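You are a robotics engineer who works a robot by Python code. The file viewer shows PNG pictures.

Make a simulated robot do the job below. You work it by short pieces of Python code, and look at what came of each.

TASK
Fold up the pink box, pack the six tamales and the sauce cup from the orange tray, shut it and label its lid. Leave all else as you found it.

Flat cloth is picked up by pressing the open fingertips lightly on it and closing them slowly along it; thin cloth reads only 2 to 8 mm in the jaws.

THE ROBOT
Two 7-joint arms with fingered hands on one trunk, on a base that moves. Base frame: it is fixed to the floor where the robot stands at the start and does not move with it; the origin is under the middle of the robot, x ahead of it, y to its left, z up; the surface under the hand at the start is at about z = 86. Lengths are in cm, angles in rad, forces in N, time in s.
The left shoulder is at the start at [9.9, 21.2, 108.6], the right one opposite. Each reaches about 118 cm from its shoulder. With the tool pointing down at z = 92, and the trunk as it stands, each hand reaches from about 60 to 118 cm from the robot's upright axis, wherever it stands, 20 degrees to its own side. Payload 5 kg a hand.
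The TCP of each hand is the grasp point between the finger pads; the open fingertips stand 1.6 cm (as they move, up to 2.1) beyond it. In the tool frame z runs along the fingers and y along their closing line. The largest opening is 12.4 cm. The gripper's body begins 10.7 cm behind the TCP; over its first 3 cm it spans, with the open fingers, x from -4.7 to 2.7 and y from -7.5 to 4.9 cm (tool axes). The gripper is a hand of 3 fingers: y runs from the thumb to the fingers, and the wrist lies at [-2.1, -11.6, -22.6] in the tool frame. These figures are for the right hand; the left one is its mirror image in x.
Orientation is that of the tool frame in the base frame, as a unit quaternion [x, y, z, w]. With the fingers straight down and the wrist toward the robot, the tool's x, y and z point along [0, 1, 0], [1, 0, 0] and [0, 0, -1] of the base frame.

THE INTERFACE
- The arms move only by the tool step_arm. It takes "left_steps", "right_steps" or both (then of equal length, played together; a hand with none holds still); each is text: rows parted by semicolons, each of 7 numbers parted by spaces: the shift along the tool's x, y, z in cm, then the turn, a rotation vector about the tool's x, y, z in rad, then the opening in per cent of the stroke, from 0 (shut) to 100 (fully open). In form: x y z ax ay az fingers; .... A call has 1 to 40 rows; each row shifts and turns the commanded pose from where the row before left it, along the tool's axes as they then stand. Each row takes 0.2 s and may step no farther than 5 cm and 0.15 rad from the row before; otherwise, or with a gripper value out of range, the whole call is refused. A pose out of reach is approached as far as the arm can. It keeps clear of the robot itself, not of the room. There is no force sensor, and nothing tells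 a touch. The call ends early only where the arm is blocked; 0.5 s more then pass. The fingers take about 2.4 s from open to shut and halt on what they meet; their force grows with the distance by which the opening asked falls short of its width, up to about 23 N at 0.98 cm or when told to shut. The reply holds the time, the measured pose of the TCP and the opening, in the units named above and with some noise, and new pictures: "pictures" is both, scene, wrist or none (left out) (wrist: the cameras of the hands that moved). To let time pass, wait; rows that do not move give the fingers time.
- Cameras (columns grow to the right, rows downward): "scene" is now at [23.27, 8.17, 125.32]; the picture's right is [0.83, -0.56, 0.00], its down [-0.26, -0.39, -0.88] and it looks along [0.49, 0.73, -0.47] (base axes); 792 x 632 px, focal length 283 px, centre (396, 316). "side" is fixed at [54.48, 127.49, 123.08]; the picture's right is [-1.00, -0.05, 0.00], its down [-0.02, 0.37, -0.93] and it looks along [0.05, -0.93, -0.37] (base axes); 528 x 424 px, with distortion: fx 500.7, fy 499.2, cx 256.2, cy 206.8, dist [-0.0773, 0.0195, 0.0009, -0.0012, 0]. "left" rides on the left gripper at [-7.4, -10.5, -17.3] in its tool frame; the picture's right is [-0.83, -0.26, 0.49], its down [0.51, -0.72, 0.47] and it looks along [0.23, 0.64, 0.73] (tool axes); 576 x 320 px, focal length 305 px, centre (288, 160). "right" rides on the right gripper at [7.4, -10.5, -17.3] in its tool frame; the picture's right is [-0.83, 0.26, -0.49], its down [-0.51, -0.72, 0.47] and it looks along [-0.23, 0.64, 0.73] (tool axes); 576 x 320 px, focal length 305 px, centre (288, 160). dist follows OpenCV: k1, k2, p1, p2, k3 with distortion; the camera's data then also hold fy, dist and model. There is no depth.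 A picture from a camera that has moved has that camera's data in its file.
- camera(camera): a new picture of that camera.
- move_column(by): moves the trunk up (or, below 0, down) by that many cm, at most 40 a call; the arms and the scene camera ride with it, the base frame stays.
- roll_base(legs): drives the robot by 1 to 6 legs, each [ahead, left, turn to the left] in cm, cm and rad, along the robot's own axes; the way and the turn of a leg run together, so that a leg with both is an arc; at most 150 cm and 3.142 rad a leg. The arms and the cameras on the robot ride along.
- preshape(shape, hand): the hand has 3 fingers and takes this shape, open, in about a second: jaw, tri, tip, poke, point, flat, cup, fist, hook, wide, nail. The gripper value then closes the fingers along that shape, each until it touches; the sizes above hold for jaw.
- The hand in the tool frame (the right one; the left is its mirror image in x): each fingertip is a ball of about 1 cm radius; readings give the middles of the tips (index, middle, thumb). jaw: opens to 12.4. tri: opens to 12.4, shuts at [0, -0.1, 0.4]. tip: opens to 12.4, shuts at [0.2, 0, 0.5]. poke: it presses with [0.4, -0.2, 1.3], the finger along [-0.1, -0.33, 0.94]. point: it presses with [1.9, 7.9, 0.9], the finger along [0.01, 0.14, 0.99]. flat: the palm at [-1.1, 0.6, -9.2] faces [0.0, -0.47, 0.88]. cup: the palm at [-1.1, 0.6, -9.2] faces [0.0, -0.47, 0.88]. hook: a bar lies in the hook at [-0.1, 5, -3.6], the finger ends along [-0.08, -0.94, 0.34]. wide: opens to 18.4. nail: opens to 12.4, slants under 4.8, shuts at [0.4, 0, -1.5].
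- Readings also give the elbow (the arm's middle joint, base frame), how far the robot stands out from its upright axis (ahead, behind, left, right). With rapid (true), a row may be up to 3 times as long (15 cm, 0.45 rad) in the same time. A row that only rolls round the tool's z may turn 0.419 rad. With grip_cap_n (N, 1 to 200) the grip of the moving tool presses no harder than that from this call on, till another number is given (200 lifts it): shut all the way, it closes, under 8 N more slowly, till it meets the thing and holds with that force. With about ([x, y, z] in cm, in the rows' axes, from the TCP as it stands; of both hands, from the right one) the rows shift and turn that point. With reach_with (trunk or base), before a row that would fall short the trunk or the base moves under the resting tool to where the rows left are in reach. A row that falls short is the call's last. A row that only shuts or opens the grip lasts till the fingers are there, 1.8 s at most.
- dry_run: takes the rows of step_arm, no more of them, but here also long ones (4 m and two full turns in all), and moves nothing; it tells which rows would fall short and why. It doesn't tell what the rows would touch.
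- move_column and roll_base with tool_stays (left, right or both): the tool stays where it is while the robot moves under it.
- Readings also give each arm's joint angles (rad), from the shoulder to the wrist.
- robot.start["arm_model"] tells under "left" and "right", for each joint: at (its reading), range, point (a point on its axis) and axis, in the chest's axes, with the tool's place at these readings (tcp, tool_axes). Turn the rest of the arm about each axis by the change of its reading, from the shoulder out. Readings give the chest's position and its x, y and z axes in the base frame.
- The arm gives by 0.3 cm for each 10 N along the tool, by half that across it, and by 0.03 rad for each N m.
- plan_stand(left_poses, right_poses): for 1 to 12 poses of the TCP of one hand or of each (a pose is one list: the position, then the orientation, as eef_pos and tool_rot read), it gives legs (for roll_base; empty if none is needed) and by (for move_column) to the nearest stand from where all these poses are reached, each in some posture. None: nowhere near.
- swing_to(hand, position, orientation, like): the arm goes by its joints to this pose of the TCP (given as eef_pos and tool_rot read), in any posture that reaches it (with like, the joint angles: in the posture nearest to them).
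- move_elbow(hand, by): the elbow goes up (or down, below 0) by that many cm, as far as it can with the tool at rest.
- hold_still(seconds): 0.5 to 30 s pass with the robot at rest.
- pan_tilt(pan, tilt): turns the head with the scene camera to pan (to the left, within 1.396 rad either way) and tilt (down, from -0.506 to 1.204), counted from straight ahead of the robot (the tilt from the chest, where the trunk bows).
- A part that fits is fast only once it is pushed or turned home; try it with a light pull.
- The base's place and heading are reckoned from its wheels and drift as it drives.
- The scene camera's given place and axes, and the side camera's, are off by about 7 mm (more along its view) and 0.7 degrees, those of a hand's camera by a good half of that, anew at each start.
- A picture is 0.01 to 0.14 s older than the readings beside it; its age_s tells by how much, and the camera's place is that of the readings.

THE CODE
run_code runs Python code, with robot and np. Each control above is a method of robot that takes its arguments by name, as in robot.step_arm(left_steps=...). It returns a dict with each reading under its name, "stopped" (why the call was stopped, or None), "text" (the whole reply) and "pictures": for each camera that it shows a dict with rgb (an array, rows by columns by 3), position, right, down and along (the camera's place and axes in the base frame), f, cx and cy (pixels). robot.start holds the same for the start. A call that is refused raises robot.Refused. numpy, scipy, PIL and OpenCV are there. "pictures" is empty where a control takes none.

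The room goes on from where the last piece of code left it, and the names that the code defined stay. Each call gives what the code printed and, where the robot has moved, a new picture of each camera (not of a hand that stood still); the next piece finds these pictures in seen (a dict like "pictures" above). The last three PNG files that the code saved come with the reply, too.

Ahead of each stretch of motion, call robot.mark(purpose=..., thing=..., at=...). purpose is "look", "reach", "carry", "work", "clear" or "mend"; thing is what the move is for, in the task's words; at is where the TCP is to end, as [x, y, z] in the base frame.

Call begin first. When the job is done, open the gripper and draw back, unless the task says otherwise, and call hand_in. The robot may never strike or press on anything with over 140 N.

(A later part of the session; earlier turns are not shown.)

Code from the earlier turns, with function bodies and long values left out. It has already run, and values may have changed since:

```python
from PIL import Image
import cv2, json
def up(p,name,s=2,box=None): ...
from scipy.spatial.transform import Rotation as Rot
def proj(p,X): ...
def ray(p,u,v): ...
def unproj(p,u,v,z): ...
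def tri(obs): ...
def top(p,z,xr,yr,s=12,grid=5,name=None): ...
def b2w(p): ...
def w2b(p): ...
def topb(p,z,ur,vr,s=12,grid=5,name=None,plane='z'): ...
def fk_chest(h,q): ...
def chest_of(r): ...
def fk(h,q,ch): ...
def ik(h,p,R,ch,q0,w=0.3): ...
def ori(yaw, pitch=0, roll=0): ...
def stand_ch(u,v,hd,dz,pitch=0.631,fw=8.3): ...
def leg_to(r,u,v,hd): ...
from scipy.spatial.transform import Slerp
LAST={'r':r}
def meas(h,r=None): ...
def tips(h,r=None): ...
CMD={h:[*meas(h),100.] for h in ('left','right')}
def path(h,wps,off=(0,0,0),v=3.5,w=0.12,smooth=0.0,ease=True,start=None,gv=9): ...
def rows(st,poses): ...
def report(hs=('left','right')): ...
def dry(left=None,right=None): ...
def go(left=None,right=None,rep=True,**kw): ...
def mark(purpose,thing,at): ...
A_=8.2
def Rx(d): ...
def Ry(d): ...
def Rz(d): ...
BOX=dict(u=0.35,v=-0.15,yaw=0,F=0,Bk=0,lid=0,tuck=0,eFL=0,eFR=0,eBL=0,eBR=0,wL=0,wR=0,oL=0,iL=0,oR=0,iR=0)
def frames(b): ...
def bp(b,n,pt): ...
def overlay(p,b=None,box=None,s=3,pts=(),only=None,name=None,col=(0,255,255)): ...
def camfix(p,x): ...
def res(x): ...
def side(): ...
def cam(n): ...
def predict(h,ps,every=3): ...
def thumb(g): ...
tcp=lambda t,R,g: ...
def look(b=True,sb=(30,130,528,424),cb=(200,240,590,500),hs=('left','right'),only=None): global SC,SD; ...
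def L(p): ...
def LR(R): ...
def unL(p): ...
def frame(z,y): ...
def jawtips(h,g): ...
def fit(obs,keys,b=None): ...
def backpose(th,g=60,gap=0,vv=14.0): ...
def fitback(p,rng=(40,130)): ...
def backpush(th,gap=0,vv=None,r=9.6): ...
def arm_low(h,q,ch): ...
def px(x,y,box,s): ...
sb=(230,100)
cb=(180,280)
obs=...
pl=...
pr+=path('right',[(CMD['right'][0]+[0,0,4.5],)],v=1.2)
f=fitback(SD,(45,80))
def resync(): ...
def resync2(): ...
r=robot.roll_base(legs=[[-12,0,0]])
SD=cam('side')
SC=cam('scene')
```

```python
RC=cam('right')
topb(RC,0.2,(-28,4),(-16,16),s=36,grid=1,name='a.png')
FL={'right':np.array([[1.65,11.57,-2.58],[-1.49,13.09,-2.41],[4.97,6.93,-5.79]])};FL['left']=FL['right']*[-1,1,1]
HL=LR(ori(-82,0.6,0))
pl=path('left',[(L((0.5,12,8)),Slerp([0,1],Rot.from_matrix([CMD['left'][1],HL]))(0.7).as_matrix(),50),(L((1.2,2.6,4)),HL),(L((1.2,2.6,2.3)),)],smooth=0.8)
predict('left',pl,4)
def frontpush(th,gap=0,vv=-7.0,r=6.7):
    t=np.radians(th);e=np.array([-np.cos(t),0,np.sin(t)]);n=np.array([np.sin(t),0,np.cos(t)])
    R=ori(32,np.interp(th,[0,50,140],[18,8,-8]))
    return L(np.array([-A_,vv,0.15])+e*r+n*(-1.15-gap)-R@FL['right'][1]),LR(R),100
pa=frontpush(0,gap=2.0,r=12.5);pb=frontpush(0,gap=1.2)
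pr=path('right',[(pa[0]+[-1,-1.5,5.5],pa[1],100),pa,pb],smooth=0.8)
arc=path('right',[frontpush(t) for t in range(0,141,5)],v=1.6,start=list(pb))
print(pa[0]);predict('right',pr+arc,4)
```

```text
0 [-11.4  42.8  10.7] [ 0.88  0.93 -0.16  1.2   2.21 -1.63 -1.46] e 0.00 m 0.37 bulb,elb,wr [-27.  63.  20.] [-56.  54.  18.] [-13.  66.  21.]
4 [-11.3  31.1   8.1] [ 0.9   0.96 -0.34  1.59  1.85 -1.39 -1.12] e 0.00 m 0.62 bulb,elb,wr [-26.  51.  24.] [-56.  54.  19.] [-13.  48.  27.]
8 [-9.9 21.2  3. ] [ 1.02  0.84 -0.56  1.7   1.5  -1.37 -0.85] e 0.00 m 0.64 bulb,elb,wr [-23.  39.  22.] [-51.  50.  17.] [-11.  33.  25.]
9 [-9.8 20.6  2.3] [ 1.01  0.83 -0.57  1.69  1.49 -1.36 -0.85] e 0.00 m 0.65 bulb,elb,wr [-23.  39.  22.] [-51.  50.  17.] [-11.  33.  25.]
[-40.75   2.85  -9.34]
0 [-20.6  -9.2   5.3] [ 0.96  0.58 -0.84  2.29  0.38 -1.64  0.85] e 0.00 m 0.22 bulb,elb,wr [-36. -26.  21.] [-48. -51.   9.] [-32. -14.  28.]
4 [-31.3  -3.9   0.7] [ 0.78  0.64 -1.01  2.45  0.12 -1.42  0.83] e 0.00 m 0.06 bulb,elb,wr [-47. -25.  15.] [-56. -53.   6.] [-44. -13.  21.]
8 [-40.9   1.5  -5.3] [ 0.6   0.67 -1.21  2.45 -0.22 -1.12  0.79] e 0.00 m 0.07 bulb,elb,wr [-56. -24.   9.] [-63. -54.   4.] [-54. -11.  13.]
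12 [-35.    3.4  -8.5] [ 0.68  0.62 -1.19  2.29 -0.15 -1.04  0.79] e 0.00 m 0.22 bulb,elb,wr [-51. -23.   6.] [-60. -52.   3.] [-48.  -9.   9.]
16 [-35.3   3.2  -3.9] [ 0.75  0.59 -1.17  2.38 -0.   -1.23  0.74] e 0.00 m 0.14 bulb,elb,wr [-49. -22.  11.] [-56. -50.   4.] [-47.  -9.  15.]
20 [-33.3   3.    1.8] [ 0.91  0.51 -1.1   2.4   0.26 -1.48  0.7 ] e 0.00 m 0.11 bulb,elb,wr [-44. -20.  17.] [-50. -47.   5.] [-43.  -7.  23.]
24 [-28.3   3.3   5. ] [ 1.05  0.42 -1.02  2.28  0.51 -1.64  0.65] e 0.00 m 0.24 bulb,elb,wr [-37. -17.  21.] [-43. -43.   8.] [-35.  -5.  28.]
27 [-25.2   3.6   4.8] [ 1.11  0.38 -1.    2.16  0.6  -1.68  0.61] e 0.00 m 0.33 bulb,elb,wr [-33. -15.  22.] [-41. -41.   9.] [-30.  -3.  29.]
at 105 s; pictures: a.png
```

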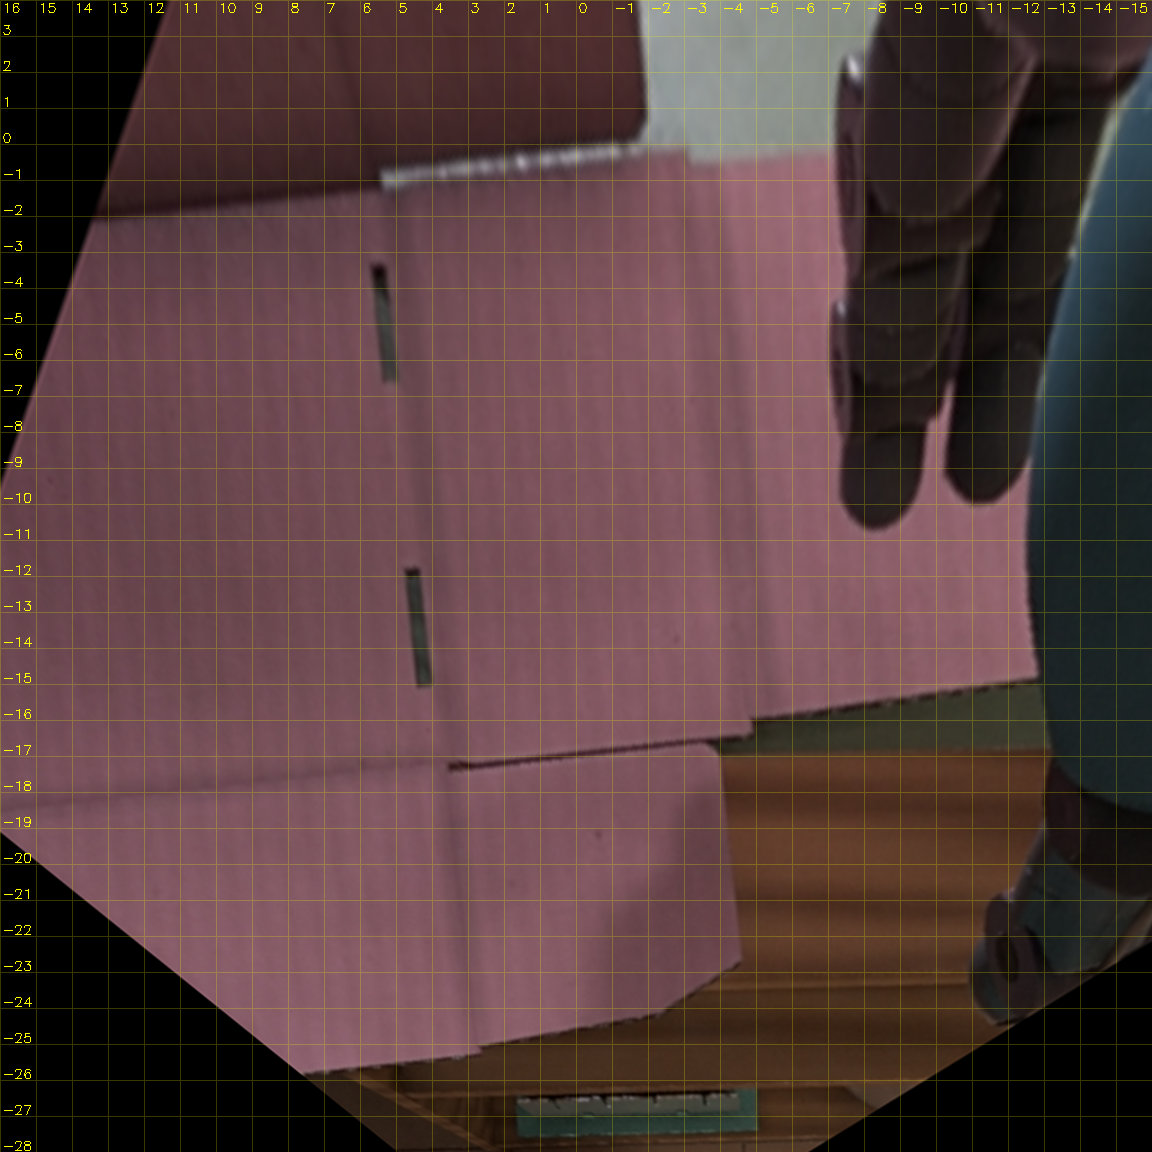

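```python
def frontpush(th,gap=0,vv=-7.0,r=6.7):
    t=np.radians(th);e=np.array([-np.cos(t),0,np.sin(t)]);n=np.array([np.sin(t),0,np.cos(t)])
    R=ori(32,np.interp(th,[0,50,140],[14,8,-6]))
    return L(np.array([-A_,vv,0.15])+e*r+n*(-1.15-gap)-R@FL['right'][1]),LR(R),100
pa=frontpush(0,gap=1.4,r=11);pb=frontpush(0,gap=1.2)
pr=path('right',[(pa[0]+[-0.5,-1,5.8],pa[1],100),pa,pb],smooth=0.6,v=3)
arc=path('right',[frontpush(t) for t in range(0,141,5)],v=1.6,start=list(pb))
print(np.array([unL(p+R@FL['right'][1]) for p,R,g in pr]).round(1).tolist())
pl2=pl+path('left',[(L((1.2,2.6,1.3)),)],v=0.4,start=pl[-1])
t=robot.dry_run(right_steps=rows(CMD['right'],pr+arc))['text'];print(t)
if t.startswith('every'):
    mark('reach','pink box front wall',pb[0])
    r=robot.preshape(shape='flat',hand='right');LAST['r']=r
    r=go(left=pl2,right=pr,grip_cap_n=200)
    look(True,sb=(230,30,528,424),cb=(200,220,520,500))
```

```text
[[0.7, -25.9, 8.1], [-1.0, -24.3, 7.7], [-3.3, -22.1, 7.2], [-5.8, -19.9, 6.6], [-8.2, -17.7, 6.0], [-10.7, -15.5, 5.4], [-13.2, -13.3, 4.9], [-15.8, -11.2, 4.3], [-18.3, -9.1, 3.6], [-19.5, -7.8, 1.9], [-19.2, -7.3, -0.6], [-17.7, -7.0, -2.1], [-15.9, -7.0, -2.2], [-14.9, -7.0, -2.2]]
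every row is in reach
right fingertips at the last pose, as now bent (base frame): [[26.6, 48.2, 89.2], [28.6, 46.9, 89.2], [21.1, 38.4, 90.5]]
left tcp [-9.78 20.26  1.89] err [-0.02 -0.35  0.59] rot err [ 0.46  0.03 -0.18] w 6.15 elbow [-51.  50.  17.] q [ 1.03  0.84 -0.59  1.69  1.49 -1.34 -0.85]
   tips [[-9.65, 16.05, 1.36], [-7.2, 16.63, 1.38], [-10.8, 24.22, 1.44]]
right tcp [-35.26   3.03  -7.79] err [ 0.05 -0.15 -0.08] rot err [-0.14 -0.04 -0.08] w 11.88 elbow [-58. -51.   3.] q [ 0.71  0.6  -1.18  2.31 -0.06 -1.13  0.75]
   tips [[-27.75, 10.84, -2.03], [-24.75, 9.29, -2.28], [-34.2, 10.4, -0.53]]
at 109 s; pictures: scene, right, left, side, a.png, b.png
```

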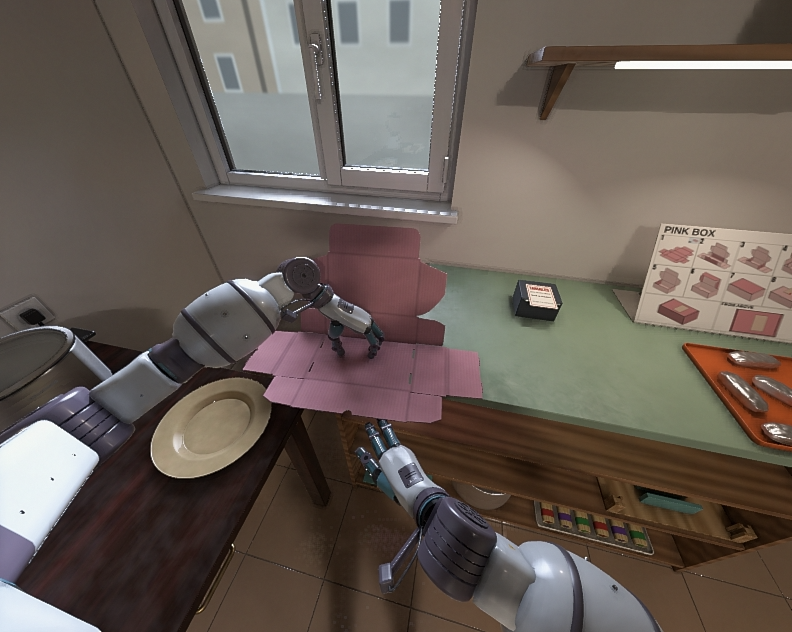

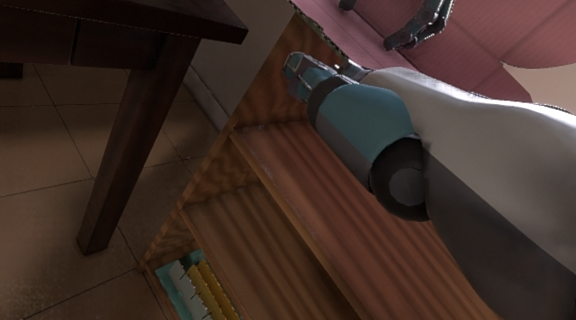

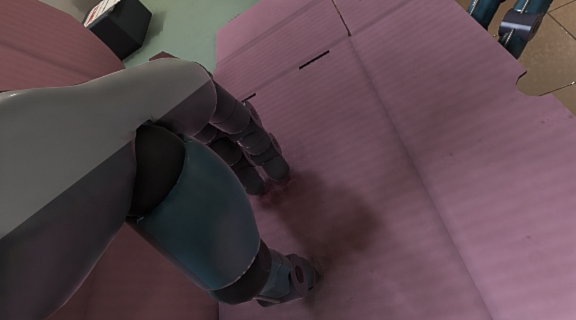

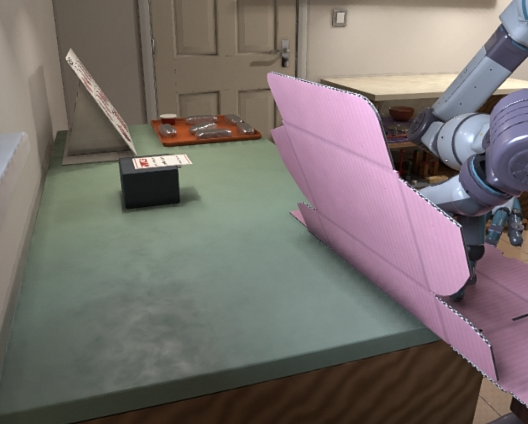

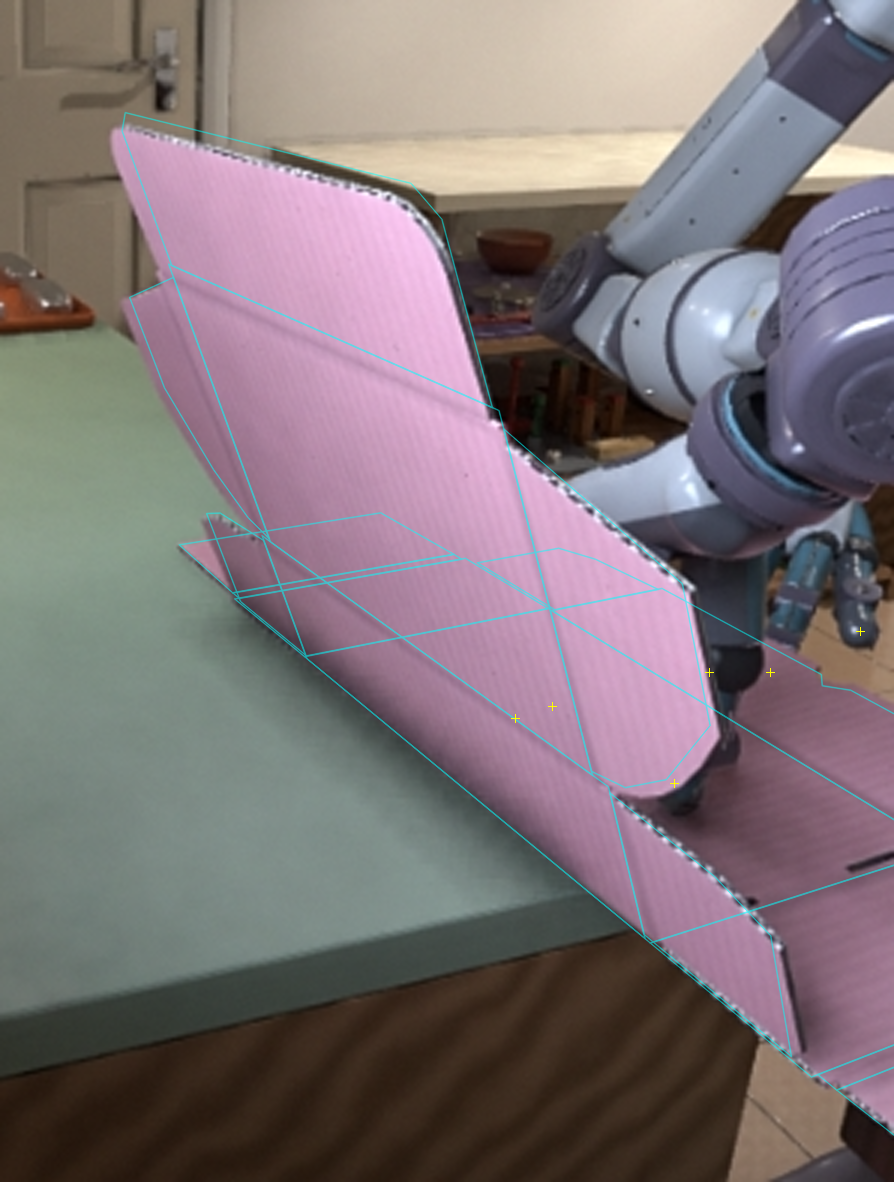

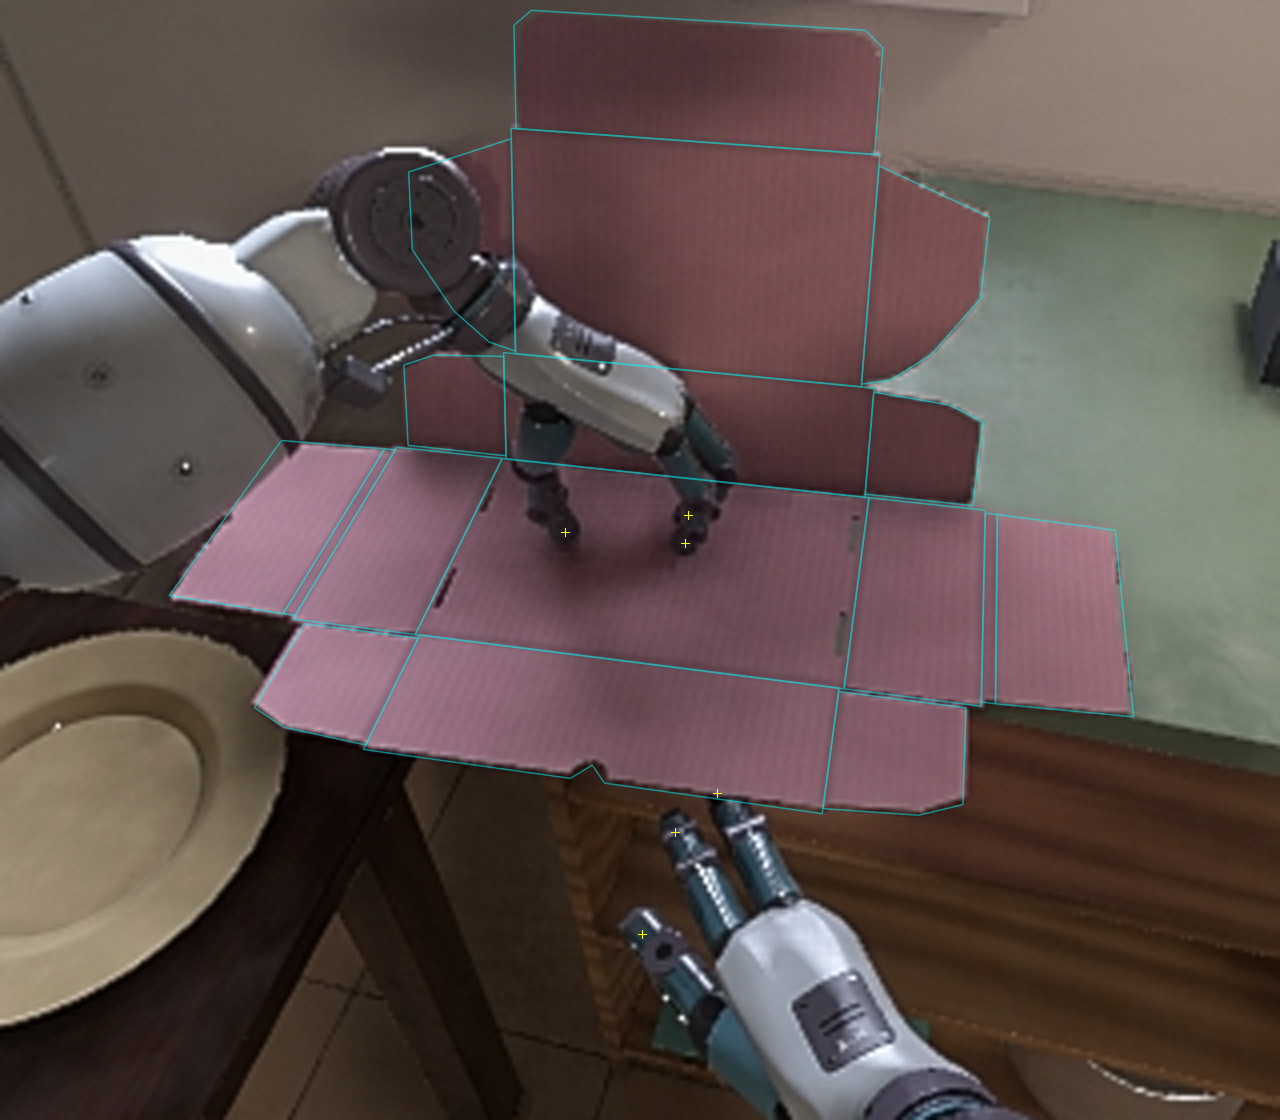

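```python
arc=path('right',[frontpush(t,r=np.interp(t,[0,60,140],[6.5,6.5,6.9])) for t in range(0,141,5)],v=1.5)
mark('work','pink box front wall',arc[-1][0])
r=go(right=arc+[arc[-1]]*4);report(('left',));print(r['right_fingertips'])
BOX.update(F=140)
SC=cam('scene');LC=cam('left')
overlay(SC,BOX,(230,260,490,460),5,tips('right'),name='a.png',only=('F','eFL','eFR','floor'));overlay(LC,BOX,None,2,tips('right'),name='b.png',only=('F','eFL','eFR','floor'));
```

```text
right tcp [-25.16   3.67   4.82] err [-0.13  0.06  0.38] rot err [ 0.44 -1.01  0.18] w 11.88 elbow [-42. -42.   9.] q [ 1.09  0.39 -1.    2.18  0.56 -1.63  0.61]
   tips [[-16.67, 12.3, 6.8], [-13.92, 10.57, 6.01], [-22.51, 12.31, 9.95]]
left tcp [-9.8  20.44  1.86] err [-0.03 -0.17  0.56] rot err [ 0.34 -0.08 -0.18] w 6.01 elbow [-51.  50.  17.] q [ 1.03  0.84 -0.59  1.68  1.49 -1.34 -0.85]
   tips [[-9.64, 16.42, 1.37], [-7.31, 16.88, 1.34], [-10.6, 24.56, 1.57]]
[[1.57, 11.79, -3.01], [-1.48, 12.96, -2.31], [5.16, 6.94, -5.77]]
at 114 s; pictures: scene, right, side, a.png, b.png
```

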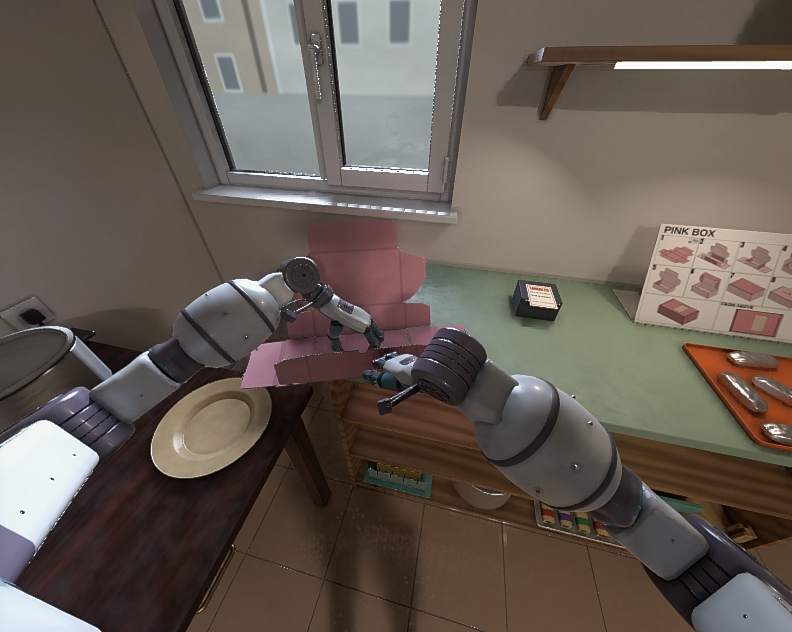

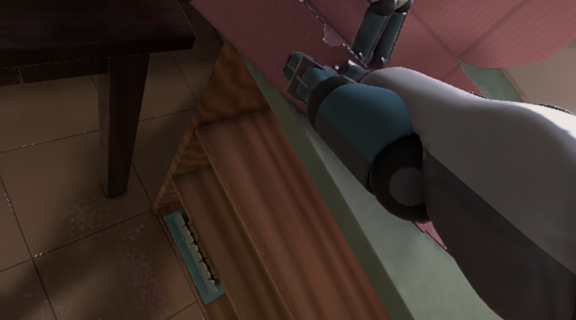

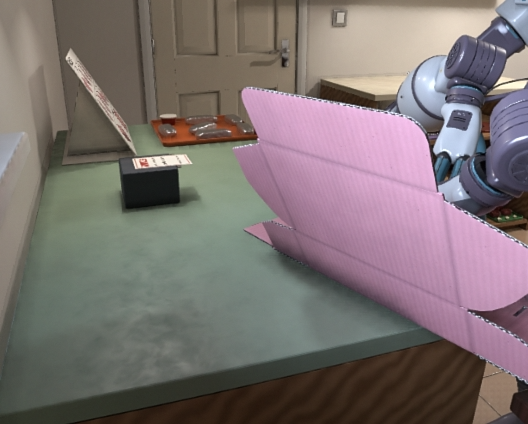

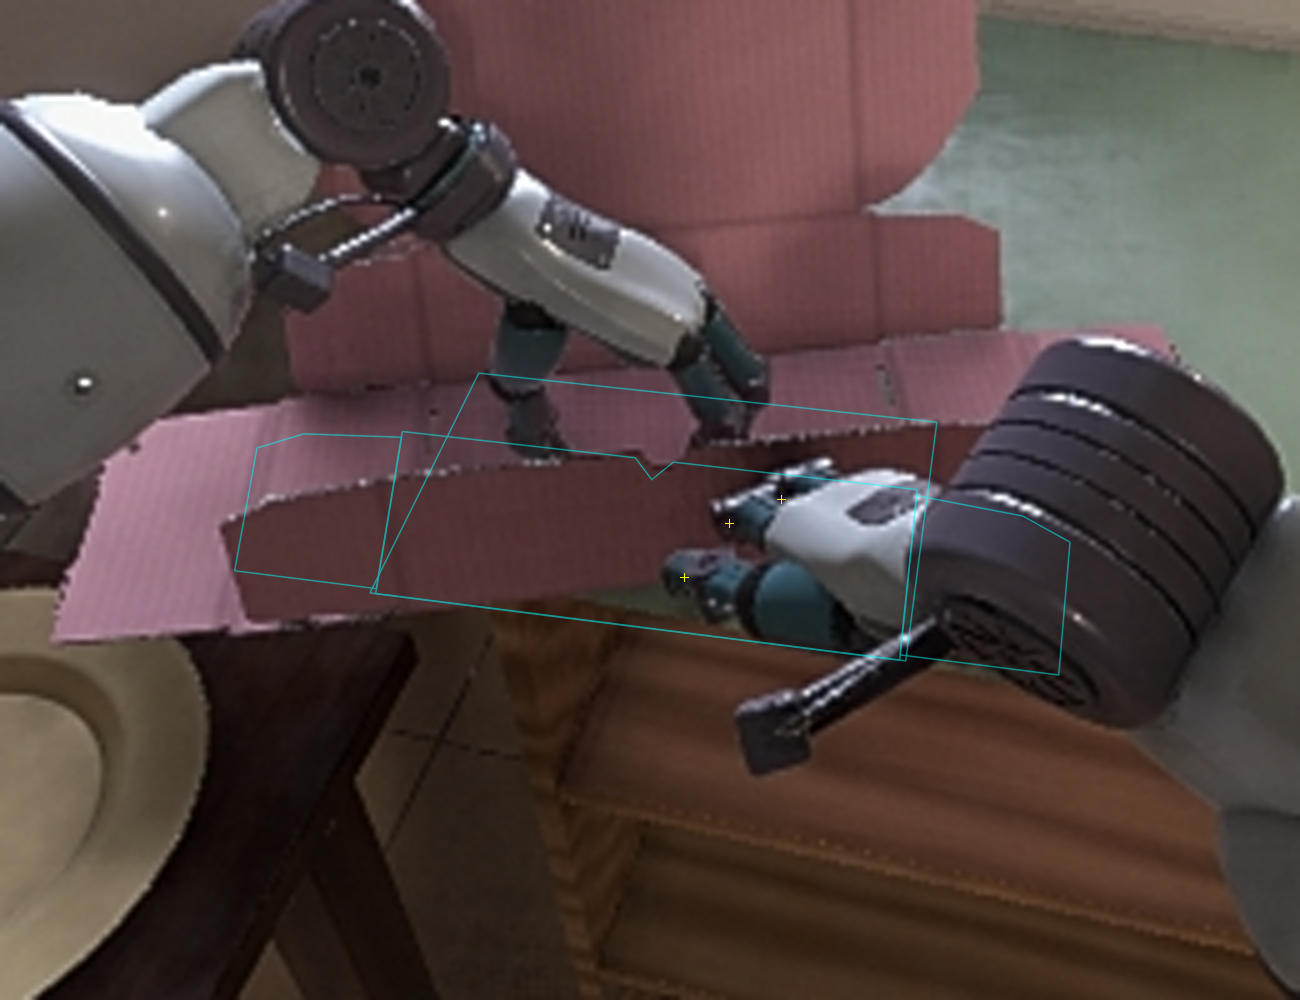

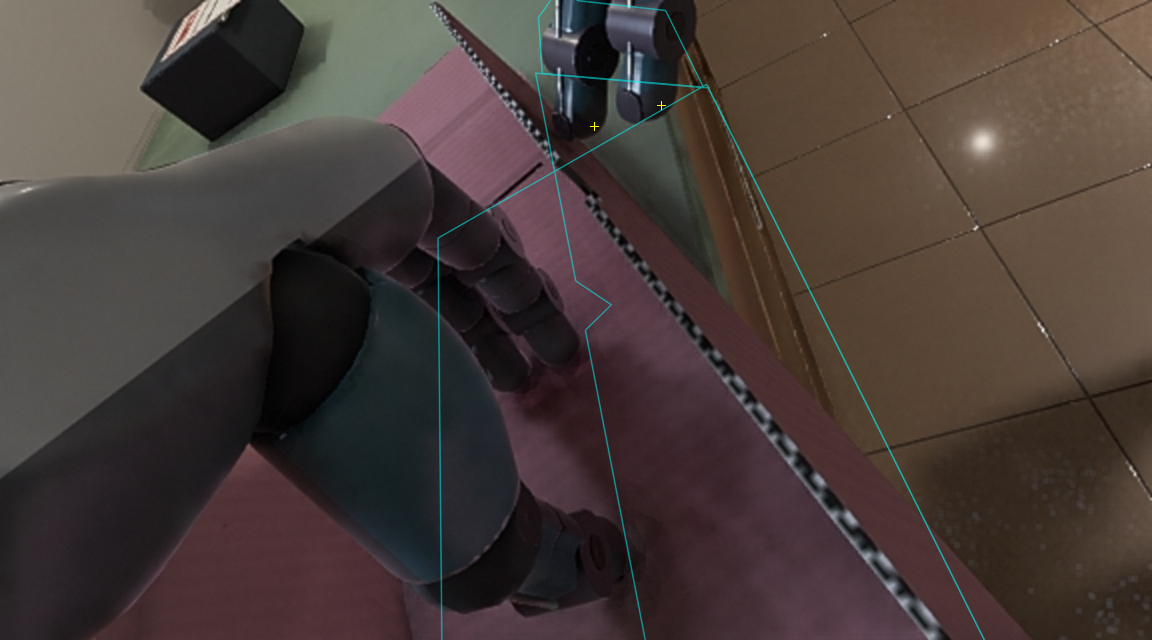

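```python
SD=cam('side');cb=(230,260)
obs=[(SC,('iL',(-7.6,8.15)),px(52,640,cb,5)),(SC,('floor',(8.2,13.5)),px(425,385,cb,5)),(SC,('floor',(8.2,-13.5)),px(882,338,cb,5)),(SC,('lid',(0,-12.55)),px(868,212,cb,5)),(SC,('eFL',(-0.25,7.7)),px(248,620,cb,5)),(SC,('eFL',(-6.6,7.7)),px(220,522,cb,5)),
(SD,('iR',(7.6,-8.15)),(244,231)),(SD,('lid',(16,-12.55)),(257,141)),(SD,('lid',(16,12.55)),(443,194)),(LC,('eFR',(-6.6,-7.7)),(216,2))]
BOX.update(fit(obs,['u','v','yaw','Bk','F'],dict(BOX,yaw=20,F=115)))
overlay(SC,BOX,(220,210,500,430),5,tips('right'),name='a.png');overlay(LC,BOX,None,2,tips('right'),name='b.png',only=('F','eFL','eFR','floor','oR'));
print(unL(tips('right')),unL(tips('left')))
```

```text
{'u': -8.1, 'v': 19.0, 'yaw': 23.5, 'Bk': 63.8, 'F': 98.3} res 5.5
[[-10.55  -2.77   6.8 ]
 [ -8.72  -5.45   6.01]
 [-15.9   -0.43   9.95]] [[-2.46 -1.79  1.37]
 [-0.15 -2.29  1.34]
 [-0.11  6.07  1.57]]
at 114 s; pictures: a.png, b.png
```

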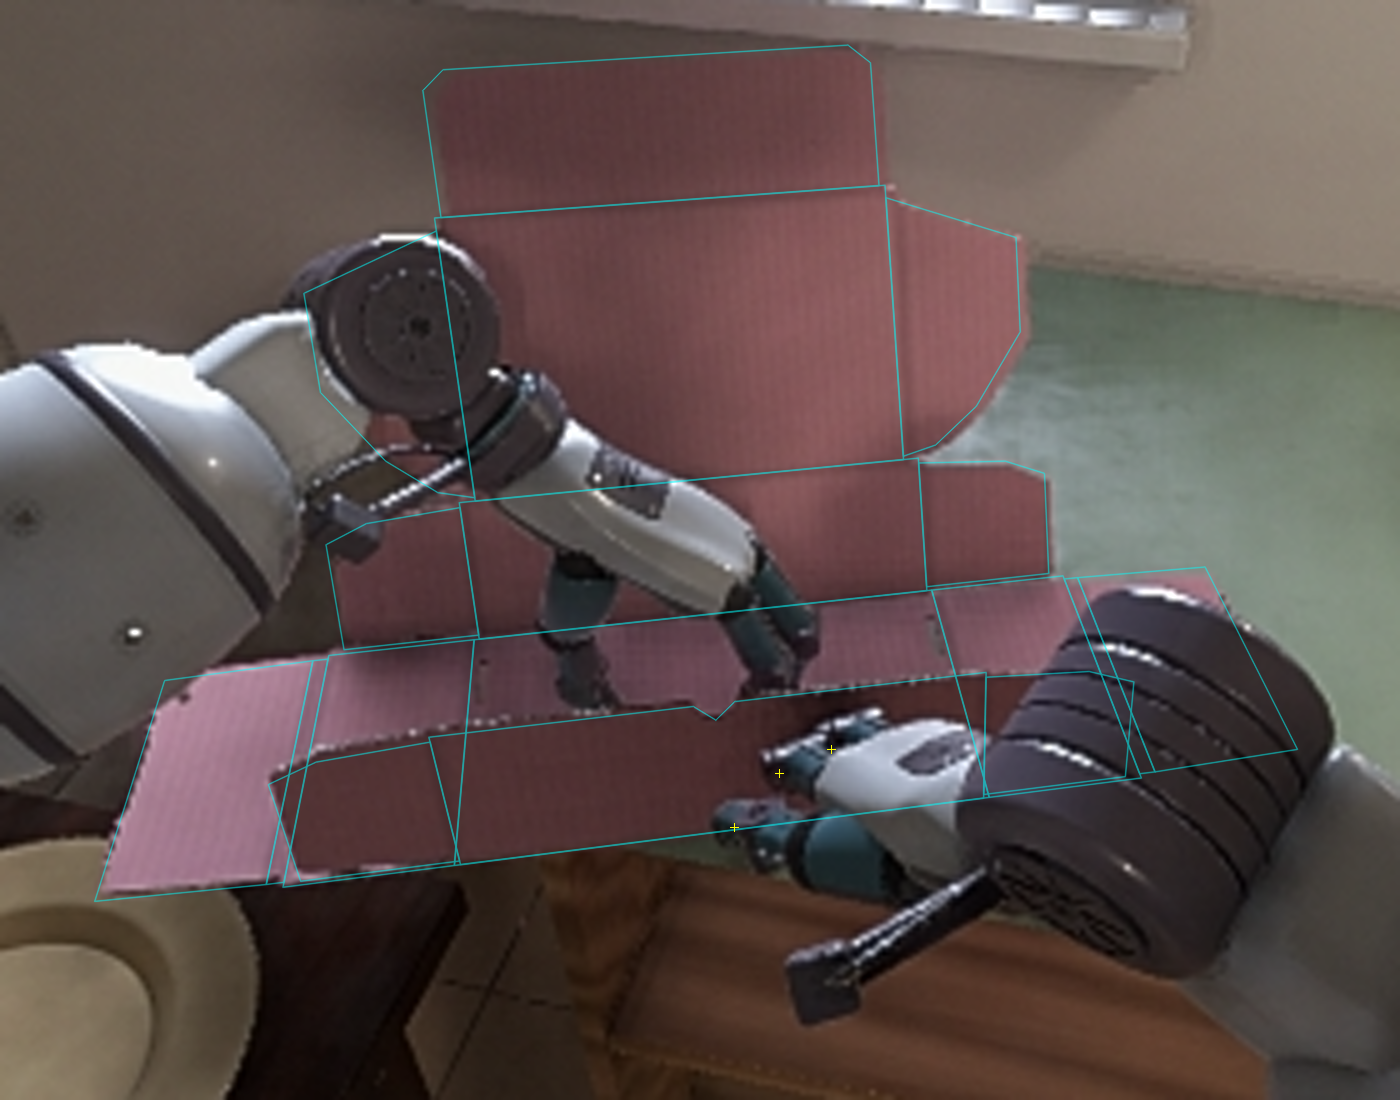

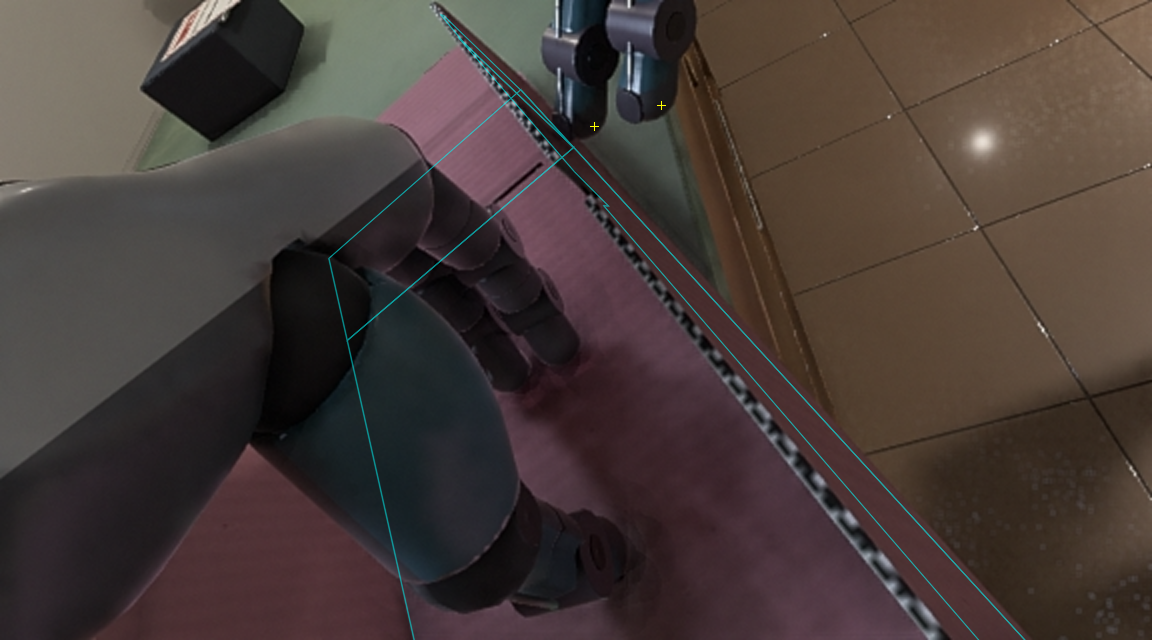

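```python
BOX.update(F=100)
def wallpt(th,r,gap,vv):
    t=np.radians(th);return L(np.array([-A_,vv,0.15])+np.array([-np.cos(t),0,np.sin(t)])*r+np.array([np.sin(t),0,np.cos(t)])*(-1.15-gap))
pr=path('right',[(wallpt(85,6.4,0,-5.5),),(wallpt(65,6.6,0,-5.5),),(wallpt(48,7,0.3,-5.5),),(wallpt(42,10.5,0.3,-5.5),LR(ori(12,10)))],off=FL['right'][1],v=1.8,smooth=0.4)
mark('mend','pink box',pr[-1][0])
r=go(right=pr,rep=False)
r=go(left=path('left',[((-9.0,19.3,4.0),ori(-82,0.6),100)],v=1,gv=10))
SC=cam('scene');LC=cam('left');BOX.update(F=48)
overlay(SC,BOX,(220,210,500,430),5,tips('right'),name='a.png');overlay(LC,BOX,None,2,tips('right'),name='b.png',only=('F','eFL','eFR','floor','oR'));
```

```text
left tcp [-9.15 19.28  4.09] err [-0.15 -0.02  0.09] rot err [ 0.22 -0.23  0.03] w 12.29 elbow [-49.  49.  18.] q [ 1.08  0.81 -0.61  1.66  1.53 -1.41 -0.92]
   tips [[-9.1, 12.28, 3.75], [-6.54, 12.51, 3.58], [-10.11, 26.44, 3.83]]
at 118 s; pictures: scene, right, left, side, a.png, b.png
```

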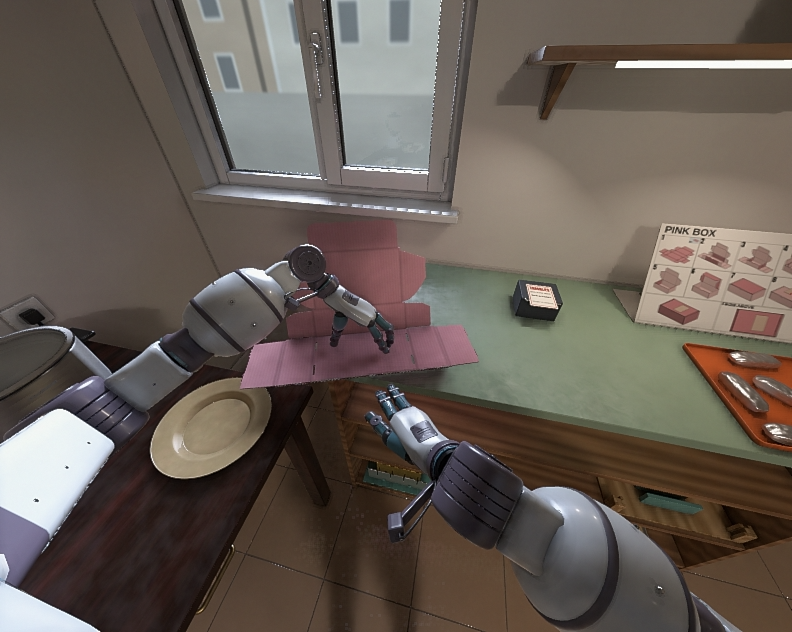

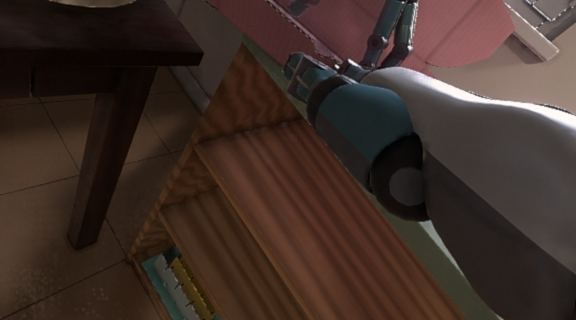

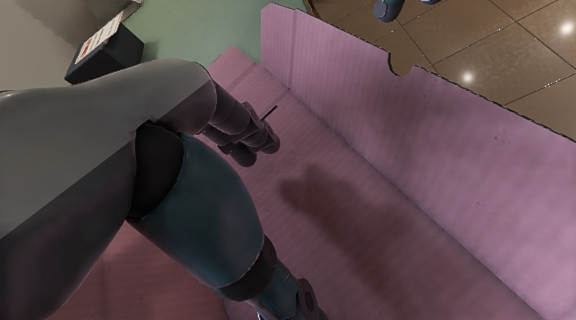

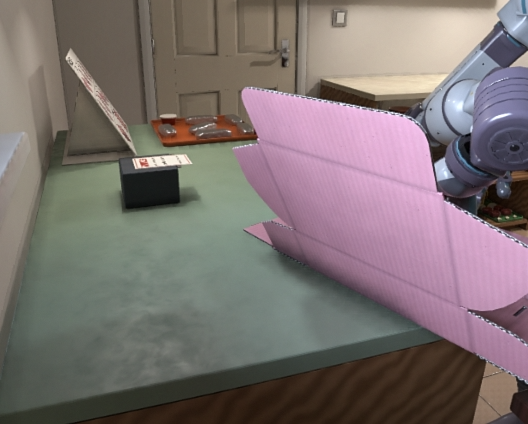

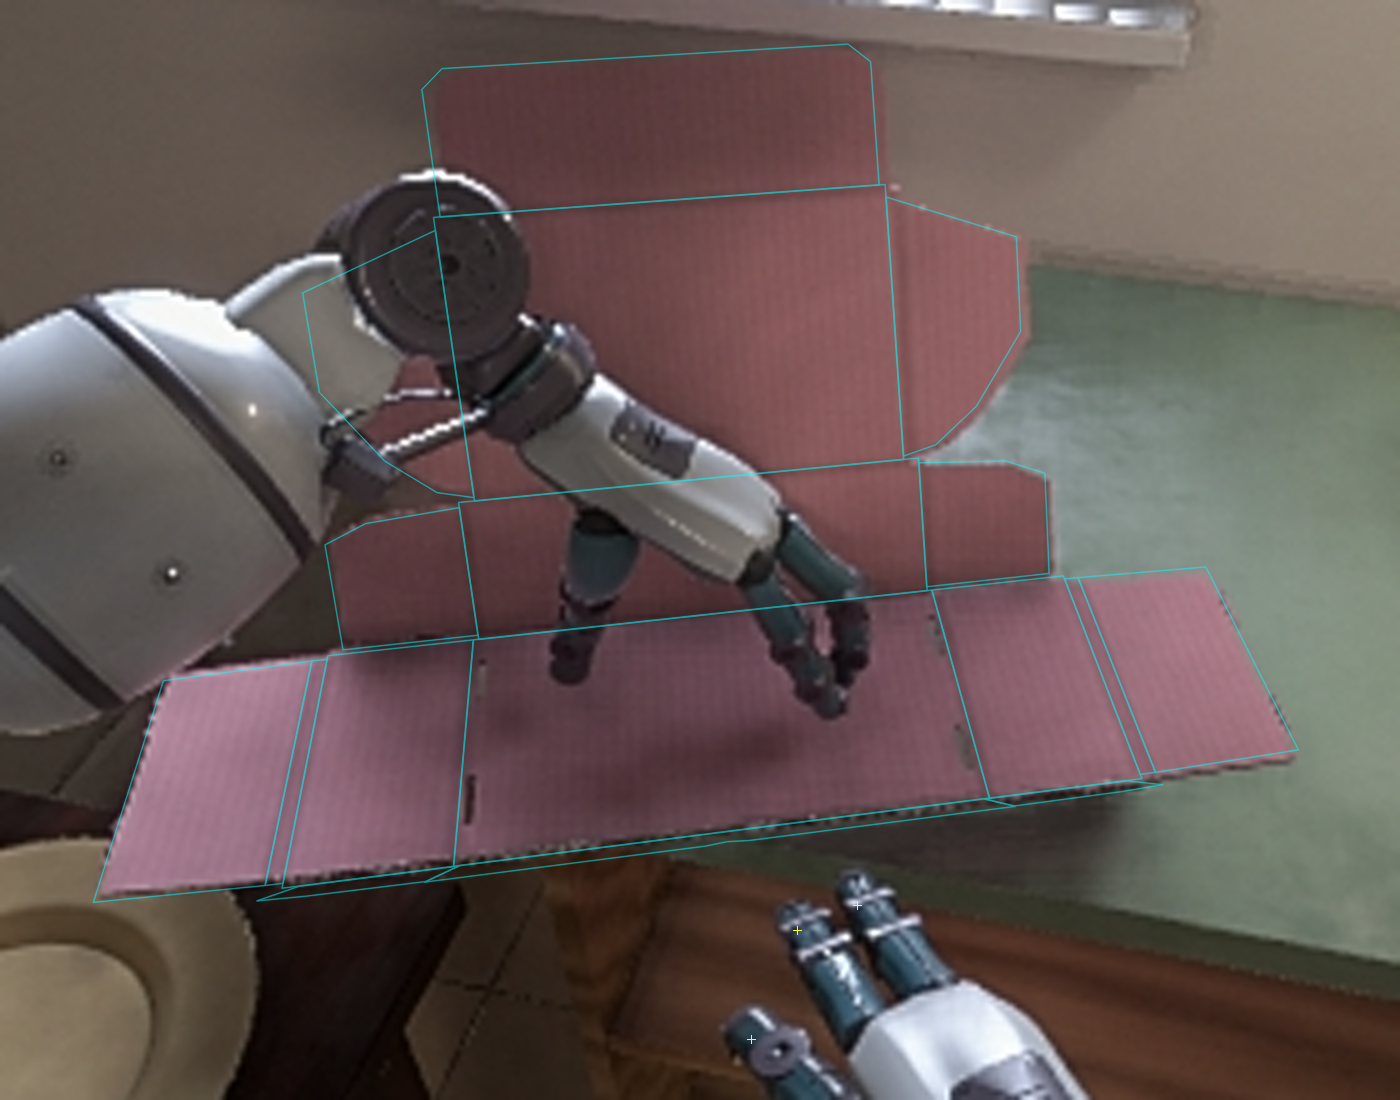

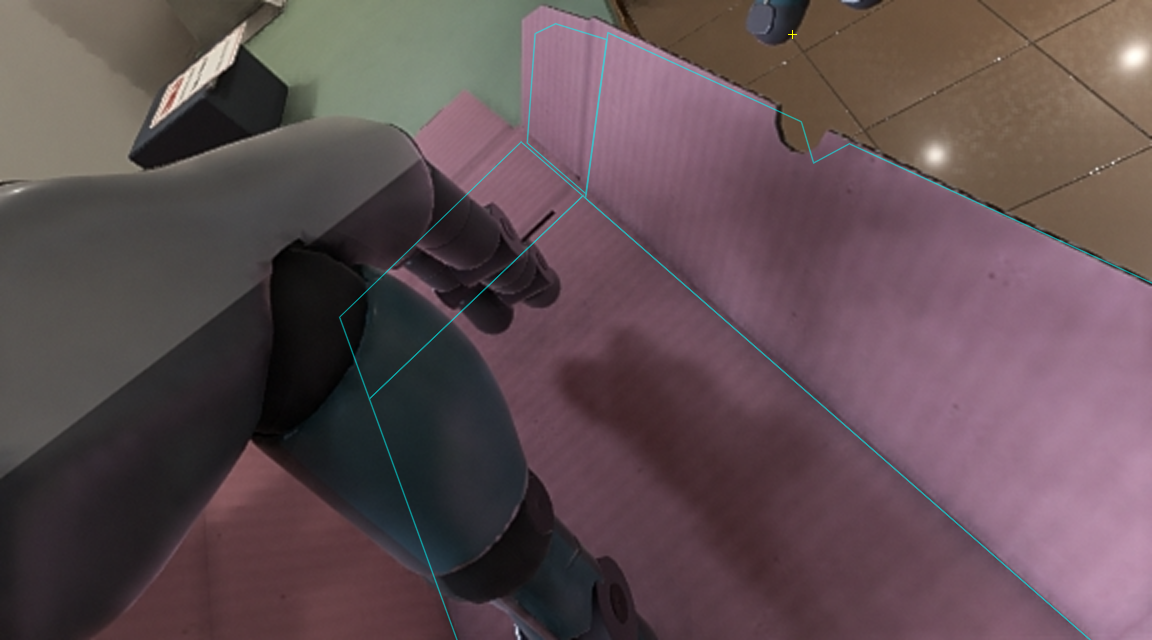

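```python
BOX.update(F=51,yaw=22.9,v=18.9)
def wallpinch(th,r,vv):
    t=np.radians(th);return L(np.array([-A_,vv,0.15])+np.array([-np.cos(t),0,np.sin(t)])*r),LR(ori(0,90-th))
pa=wallpinch(51,11,-5);pb=wallpinch(51,6.5,-5)
pr=path('right',[(*pa,45),(*pb,35)],smooth=0.6,v=2.8);pr+=path('right',[(None,None,0)],start=pr[-1],gv=9);pr+=[pr[-1]]*2
predict('right',pr,4)
print(np.array([unL(p+R@jawtips('right',g)[0]) for p,R,g in pr]).round(1).tolist())
mark('mend','pink box front wall',pb[0])
r=robot.preshape(shape='jaw',hand='right');LAST['r']=r
r=go(right=pr,grip_cap_n=15)
SC=cam('scene');LC=cam('left')
overlay(SC,BOX,(220,210,500,430),5,tips('right'),name='a.png');
```

```text
0 [-31.8   1.6   1.8] [ 0.84  0.56 -1.07  2.42  0.15 -1.39  0.72] e 0.00 m 0.09 bulb,elb,wr [-46. -22.  16.] [-53. -49.   5.] [-44.  -9.  22.]
4 [-24.6   5.8   6. ] [ 0.82  0.46 -1.06  2.34 -0.17 -1.25  0.81] e 0.00 m 0.17 bulb,elb,wr [-45. -18.  14.] [-52. -45.   3.] [-42.  -6.  20.]
8 [-18.    9.3   5.9] [ 0.81  0.37 -1.06  2.17 -0.42 -1.08  0.92] e 0.00 m 0.34 bulb,elb,wr [-42. -14.  10.] [-52. -41.   1.] [-39.  -2.  16.]
12 [-17.5   9.5   5.2] [ 0.81  0.37 -1.06  2.15 -0.42 -1.06  0.93] e 0.00 m 0.36 bulb,elb,wr [-42. -14.  10.] [-52. -41.   1.] [-38.  -1.  15.]
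16 [-17.5   9.5   5.2] [ 0.81  0.37 -1.06  2.15 -0.42 -1.06  0.93] e 0.00 m 0.36 bulb,elb,wr [-42. -14.  10.] [-52. -41.   1.] [-38.  -1.  15.]
17 [-17.5   9.5   5.2] [ 0.81  0.37 -1.06  2.15 -0.42 -1.06  0.93] e 0.00 m 0.36 bulb,elb,wr [-42. -14.  10.] [-52. -41.   1.] [-38.  -1.  15.]
[[-22.0, -4.5, 2.8], [-20.8, -4.5, 3.8], [-19.1, -4.5, 5.3], [-17.4, -4.5, 6.7], [-15.8, -4.4, 8.0], [-14.2, -4.4, 9.2], [-12.5, -4.3, 9.9], [-11.0, -4.2, 9.0], [-10.0, -4.2, 7.6], [-9.5, -4.2, 6.8], [-9.7, -4.2, 6.7], [-10.0, -4.2, 6.4], [-10.4, -4.2, 6.1], [-10.8, -4.2, 5.8], [-11.1, -4.2, 5.6], [-11.2, -4.2, 5.4], [-11.2, -4.2, 5.4], [-11.2, -4.2, 5.4]]
right tcp [-17.46   9.43   5.27] err [ 0.01 -0.08  0.07] rot err [ 0.09  0.02 -0.11] w 0.4 elbow [-53. -41.   1.] q [ 0.81  0.37 -1.06  2.15 -0.43 -1.06  0.94]
   tips [[-17.01, 10.51, 5.35], [-16.03, 8.44, 5.48], [-18.14, 9.16, 4.45]]
at 126 s; pictures: scene, right, side, a.png
```

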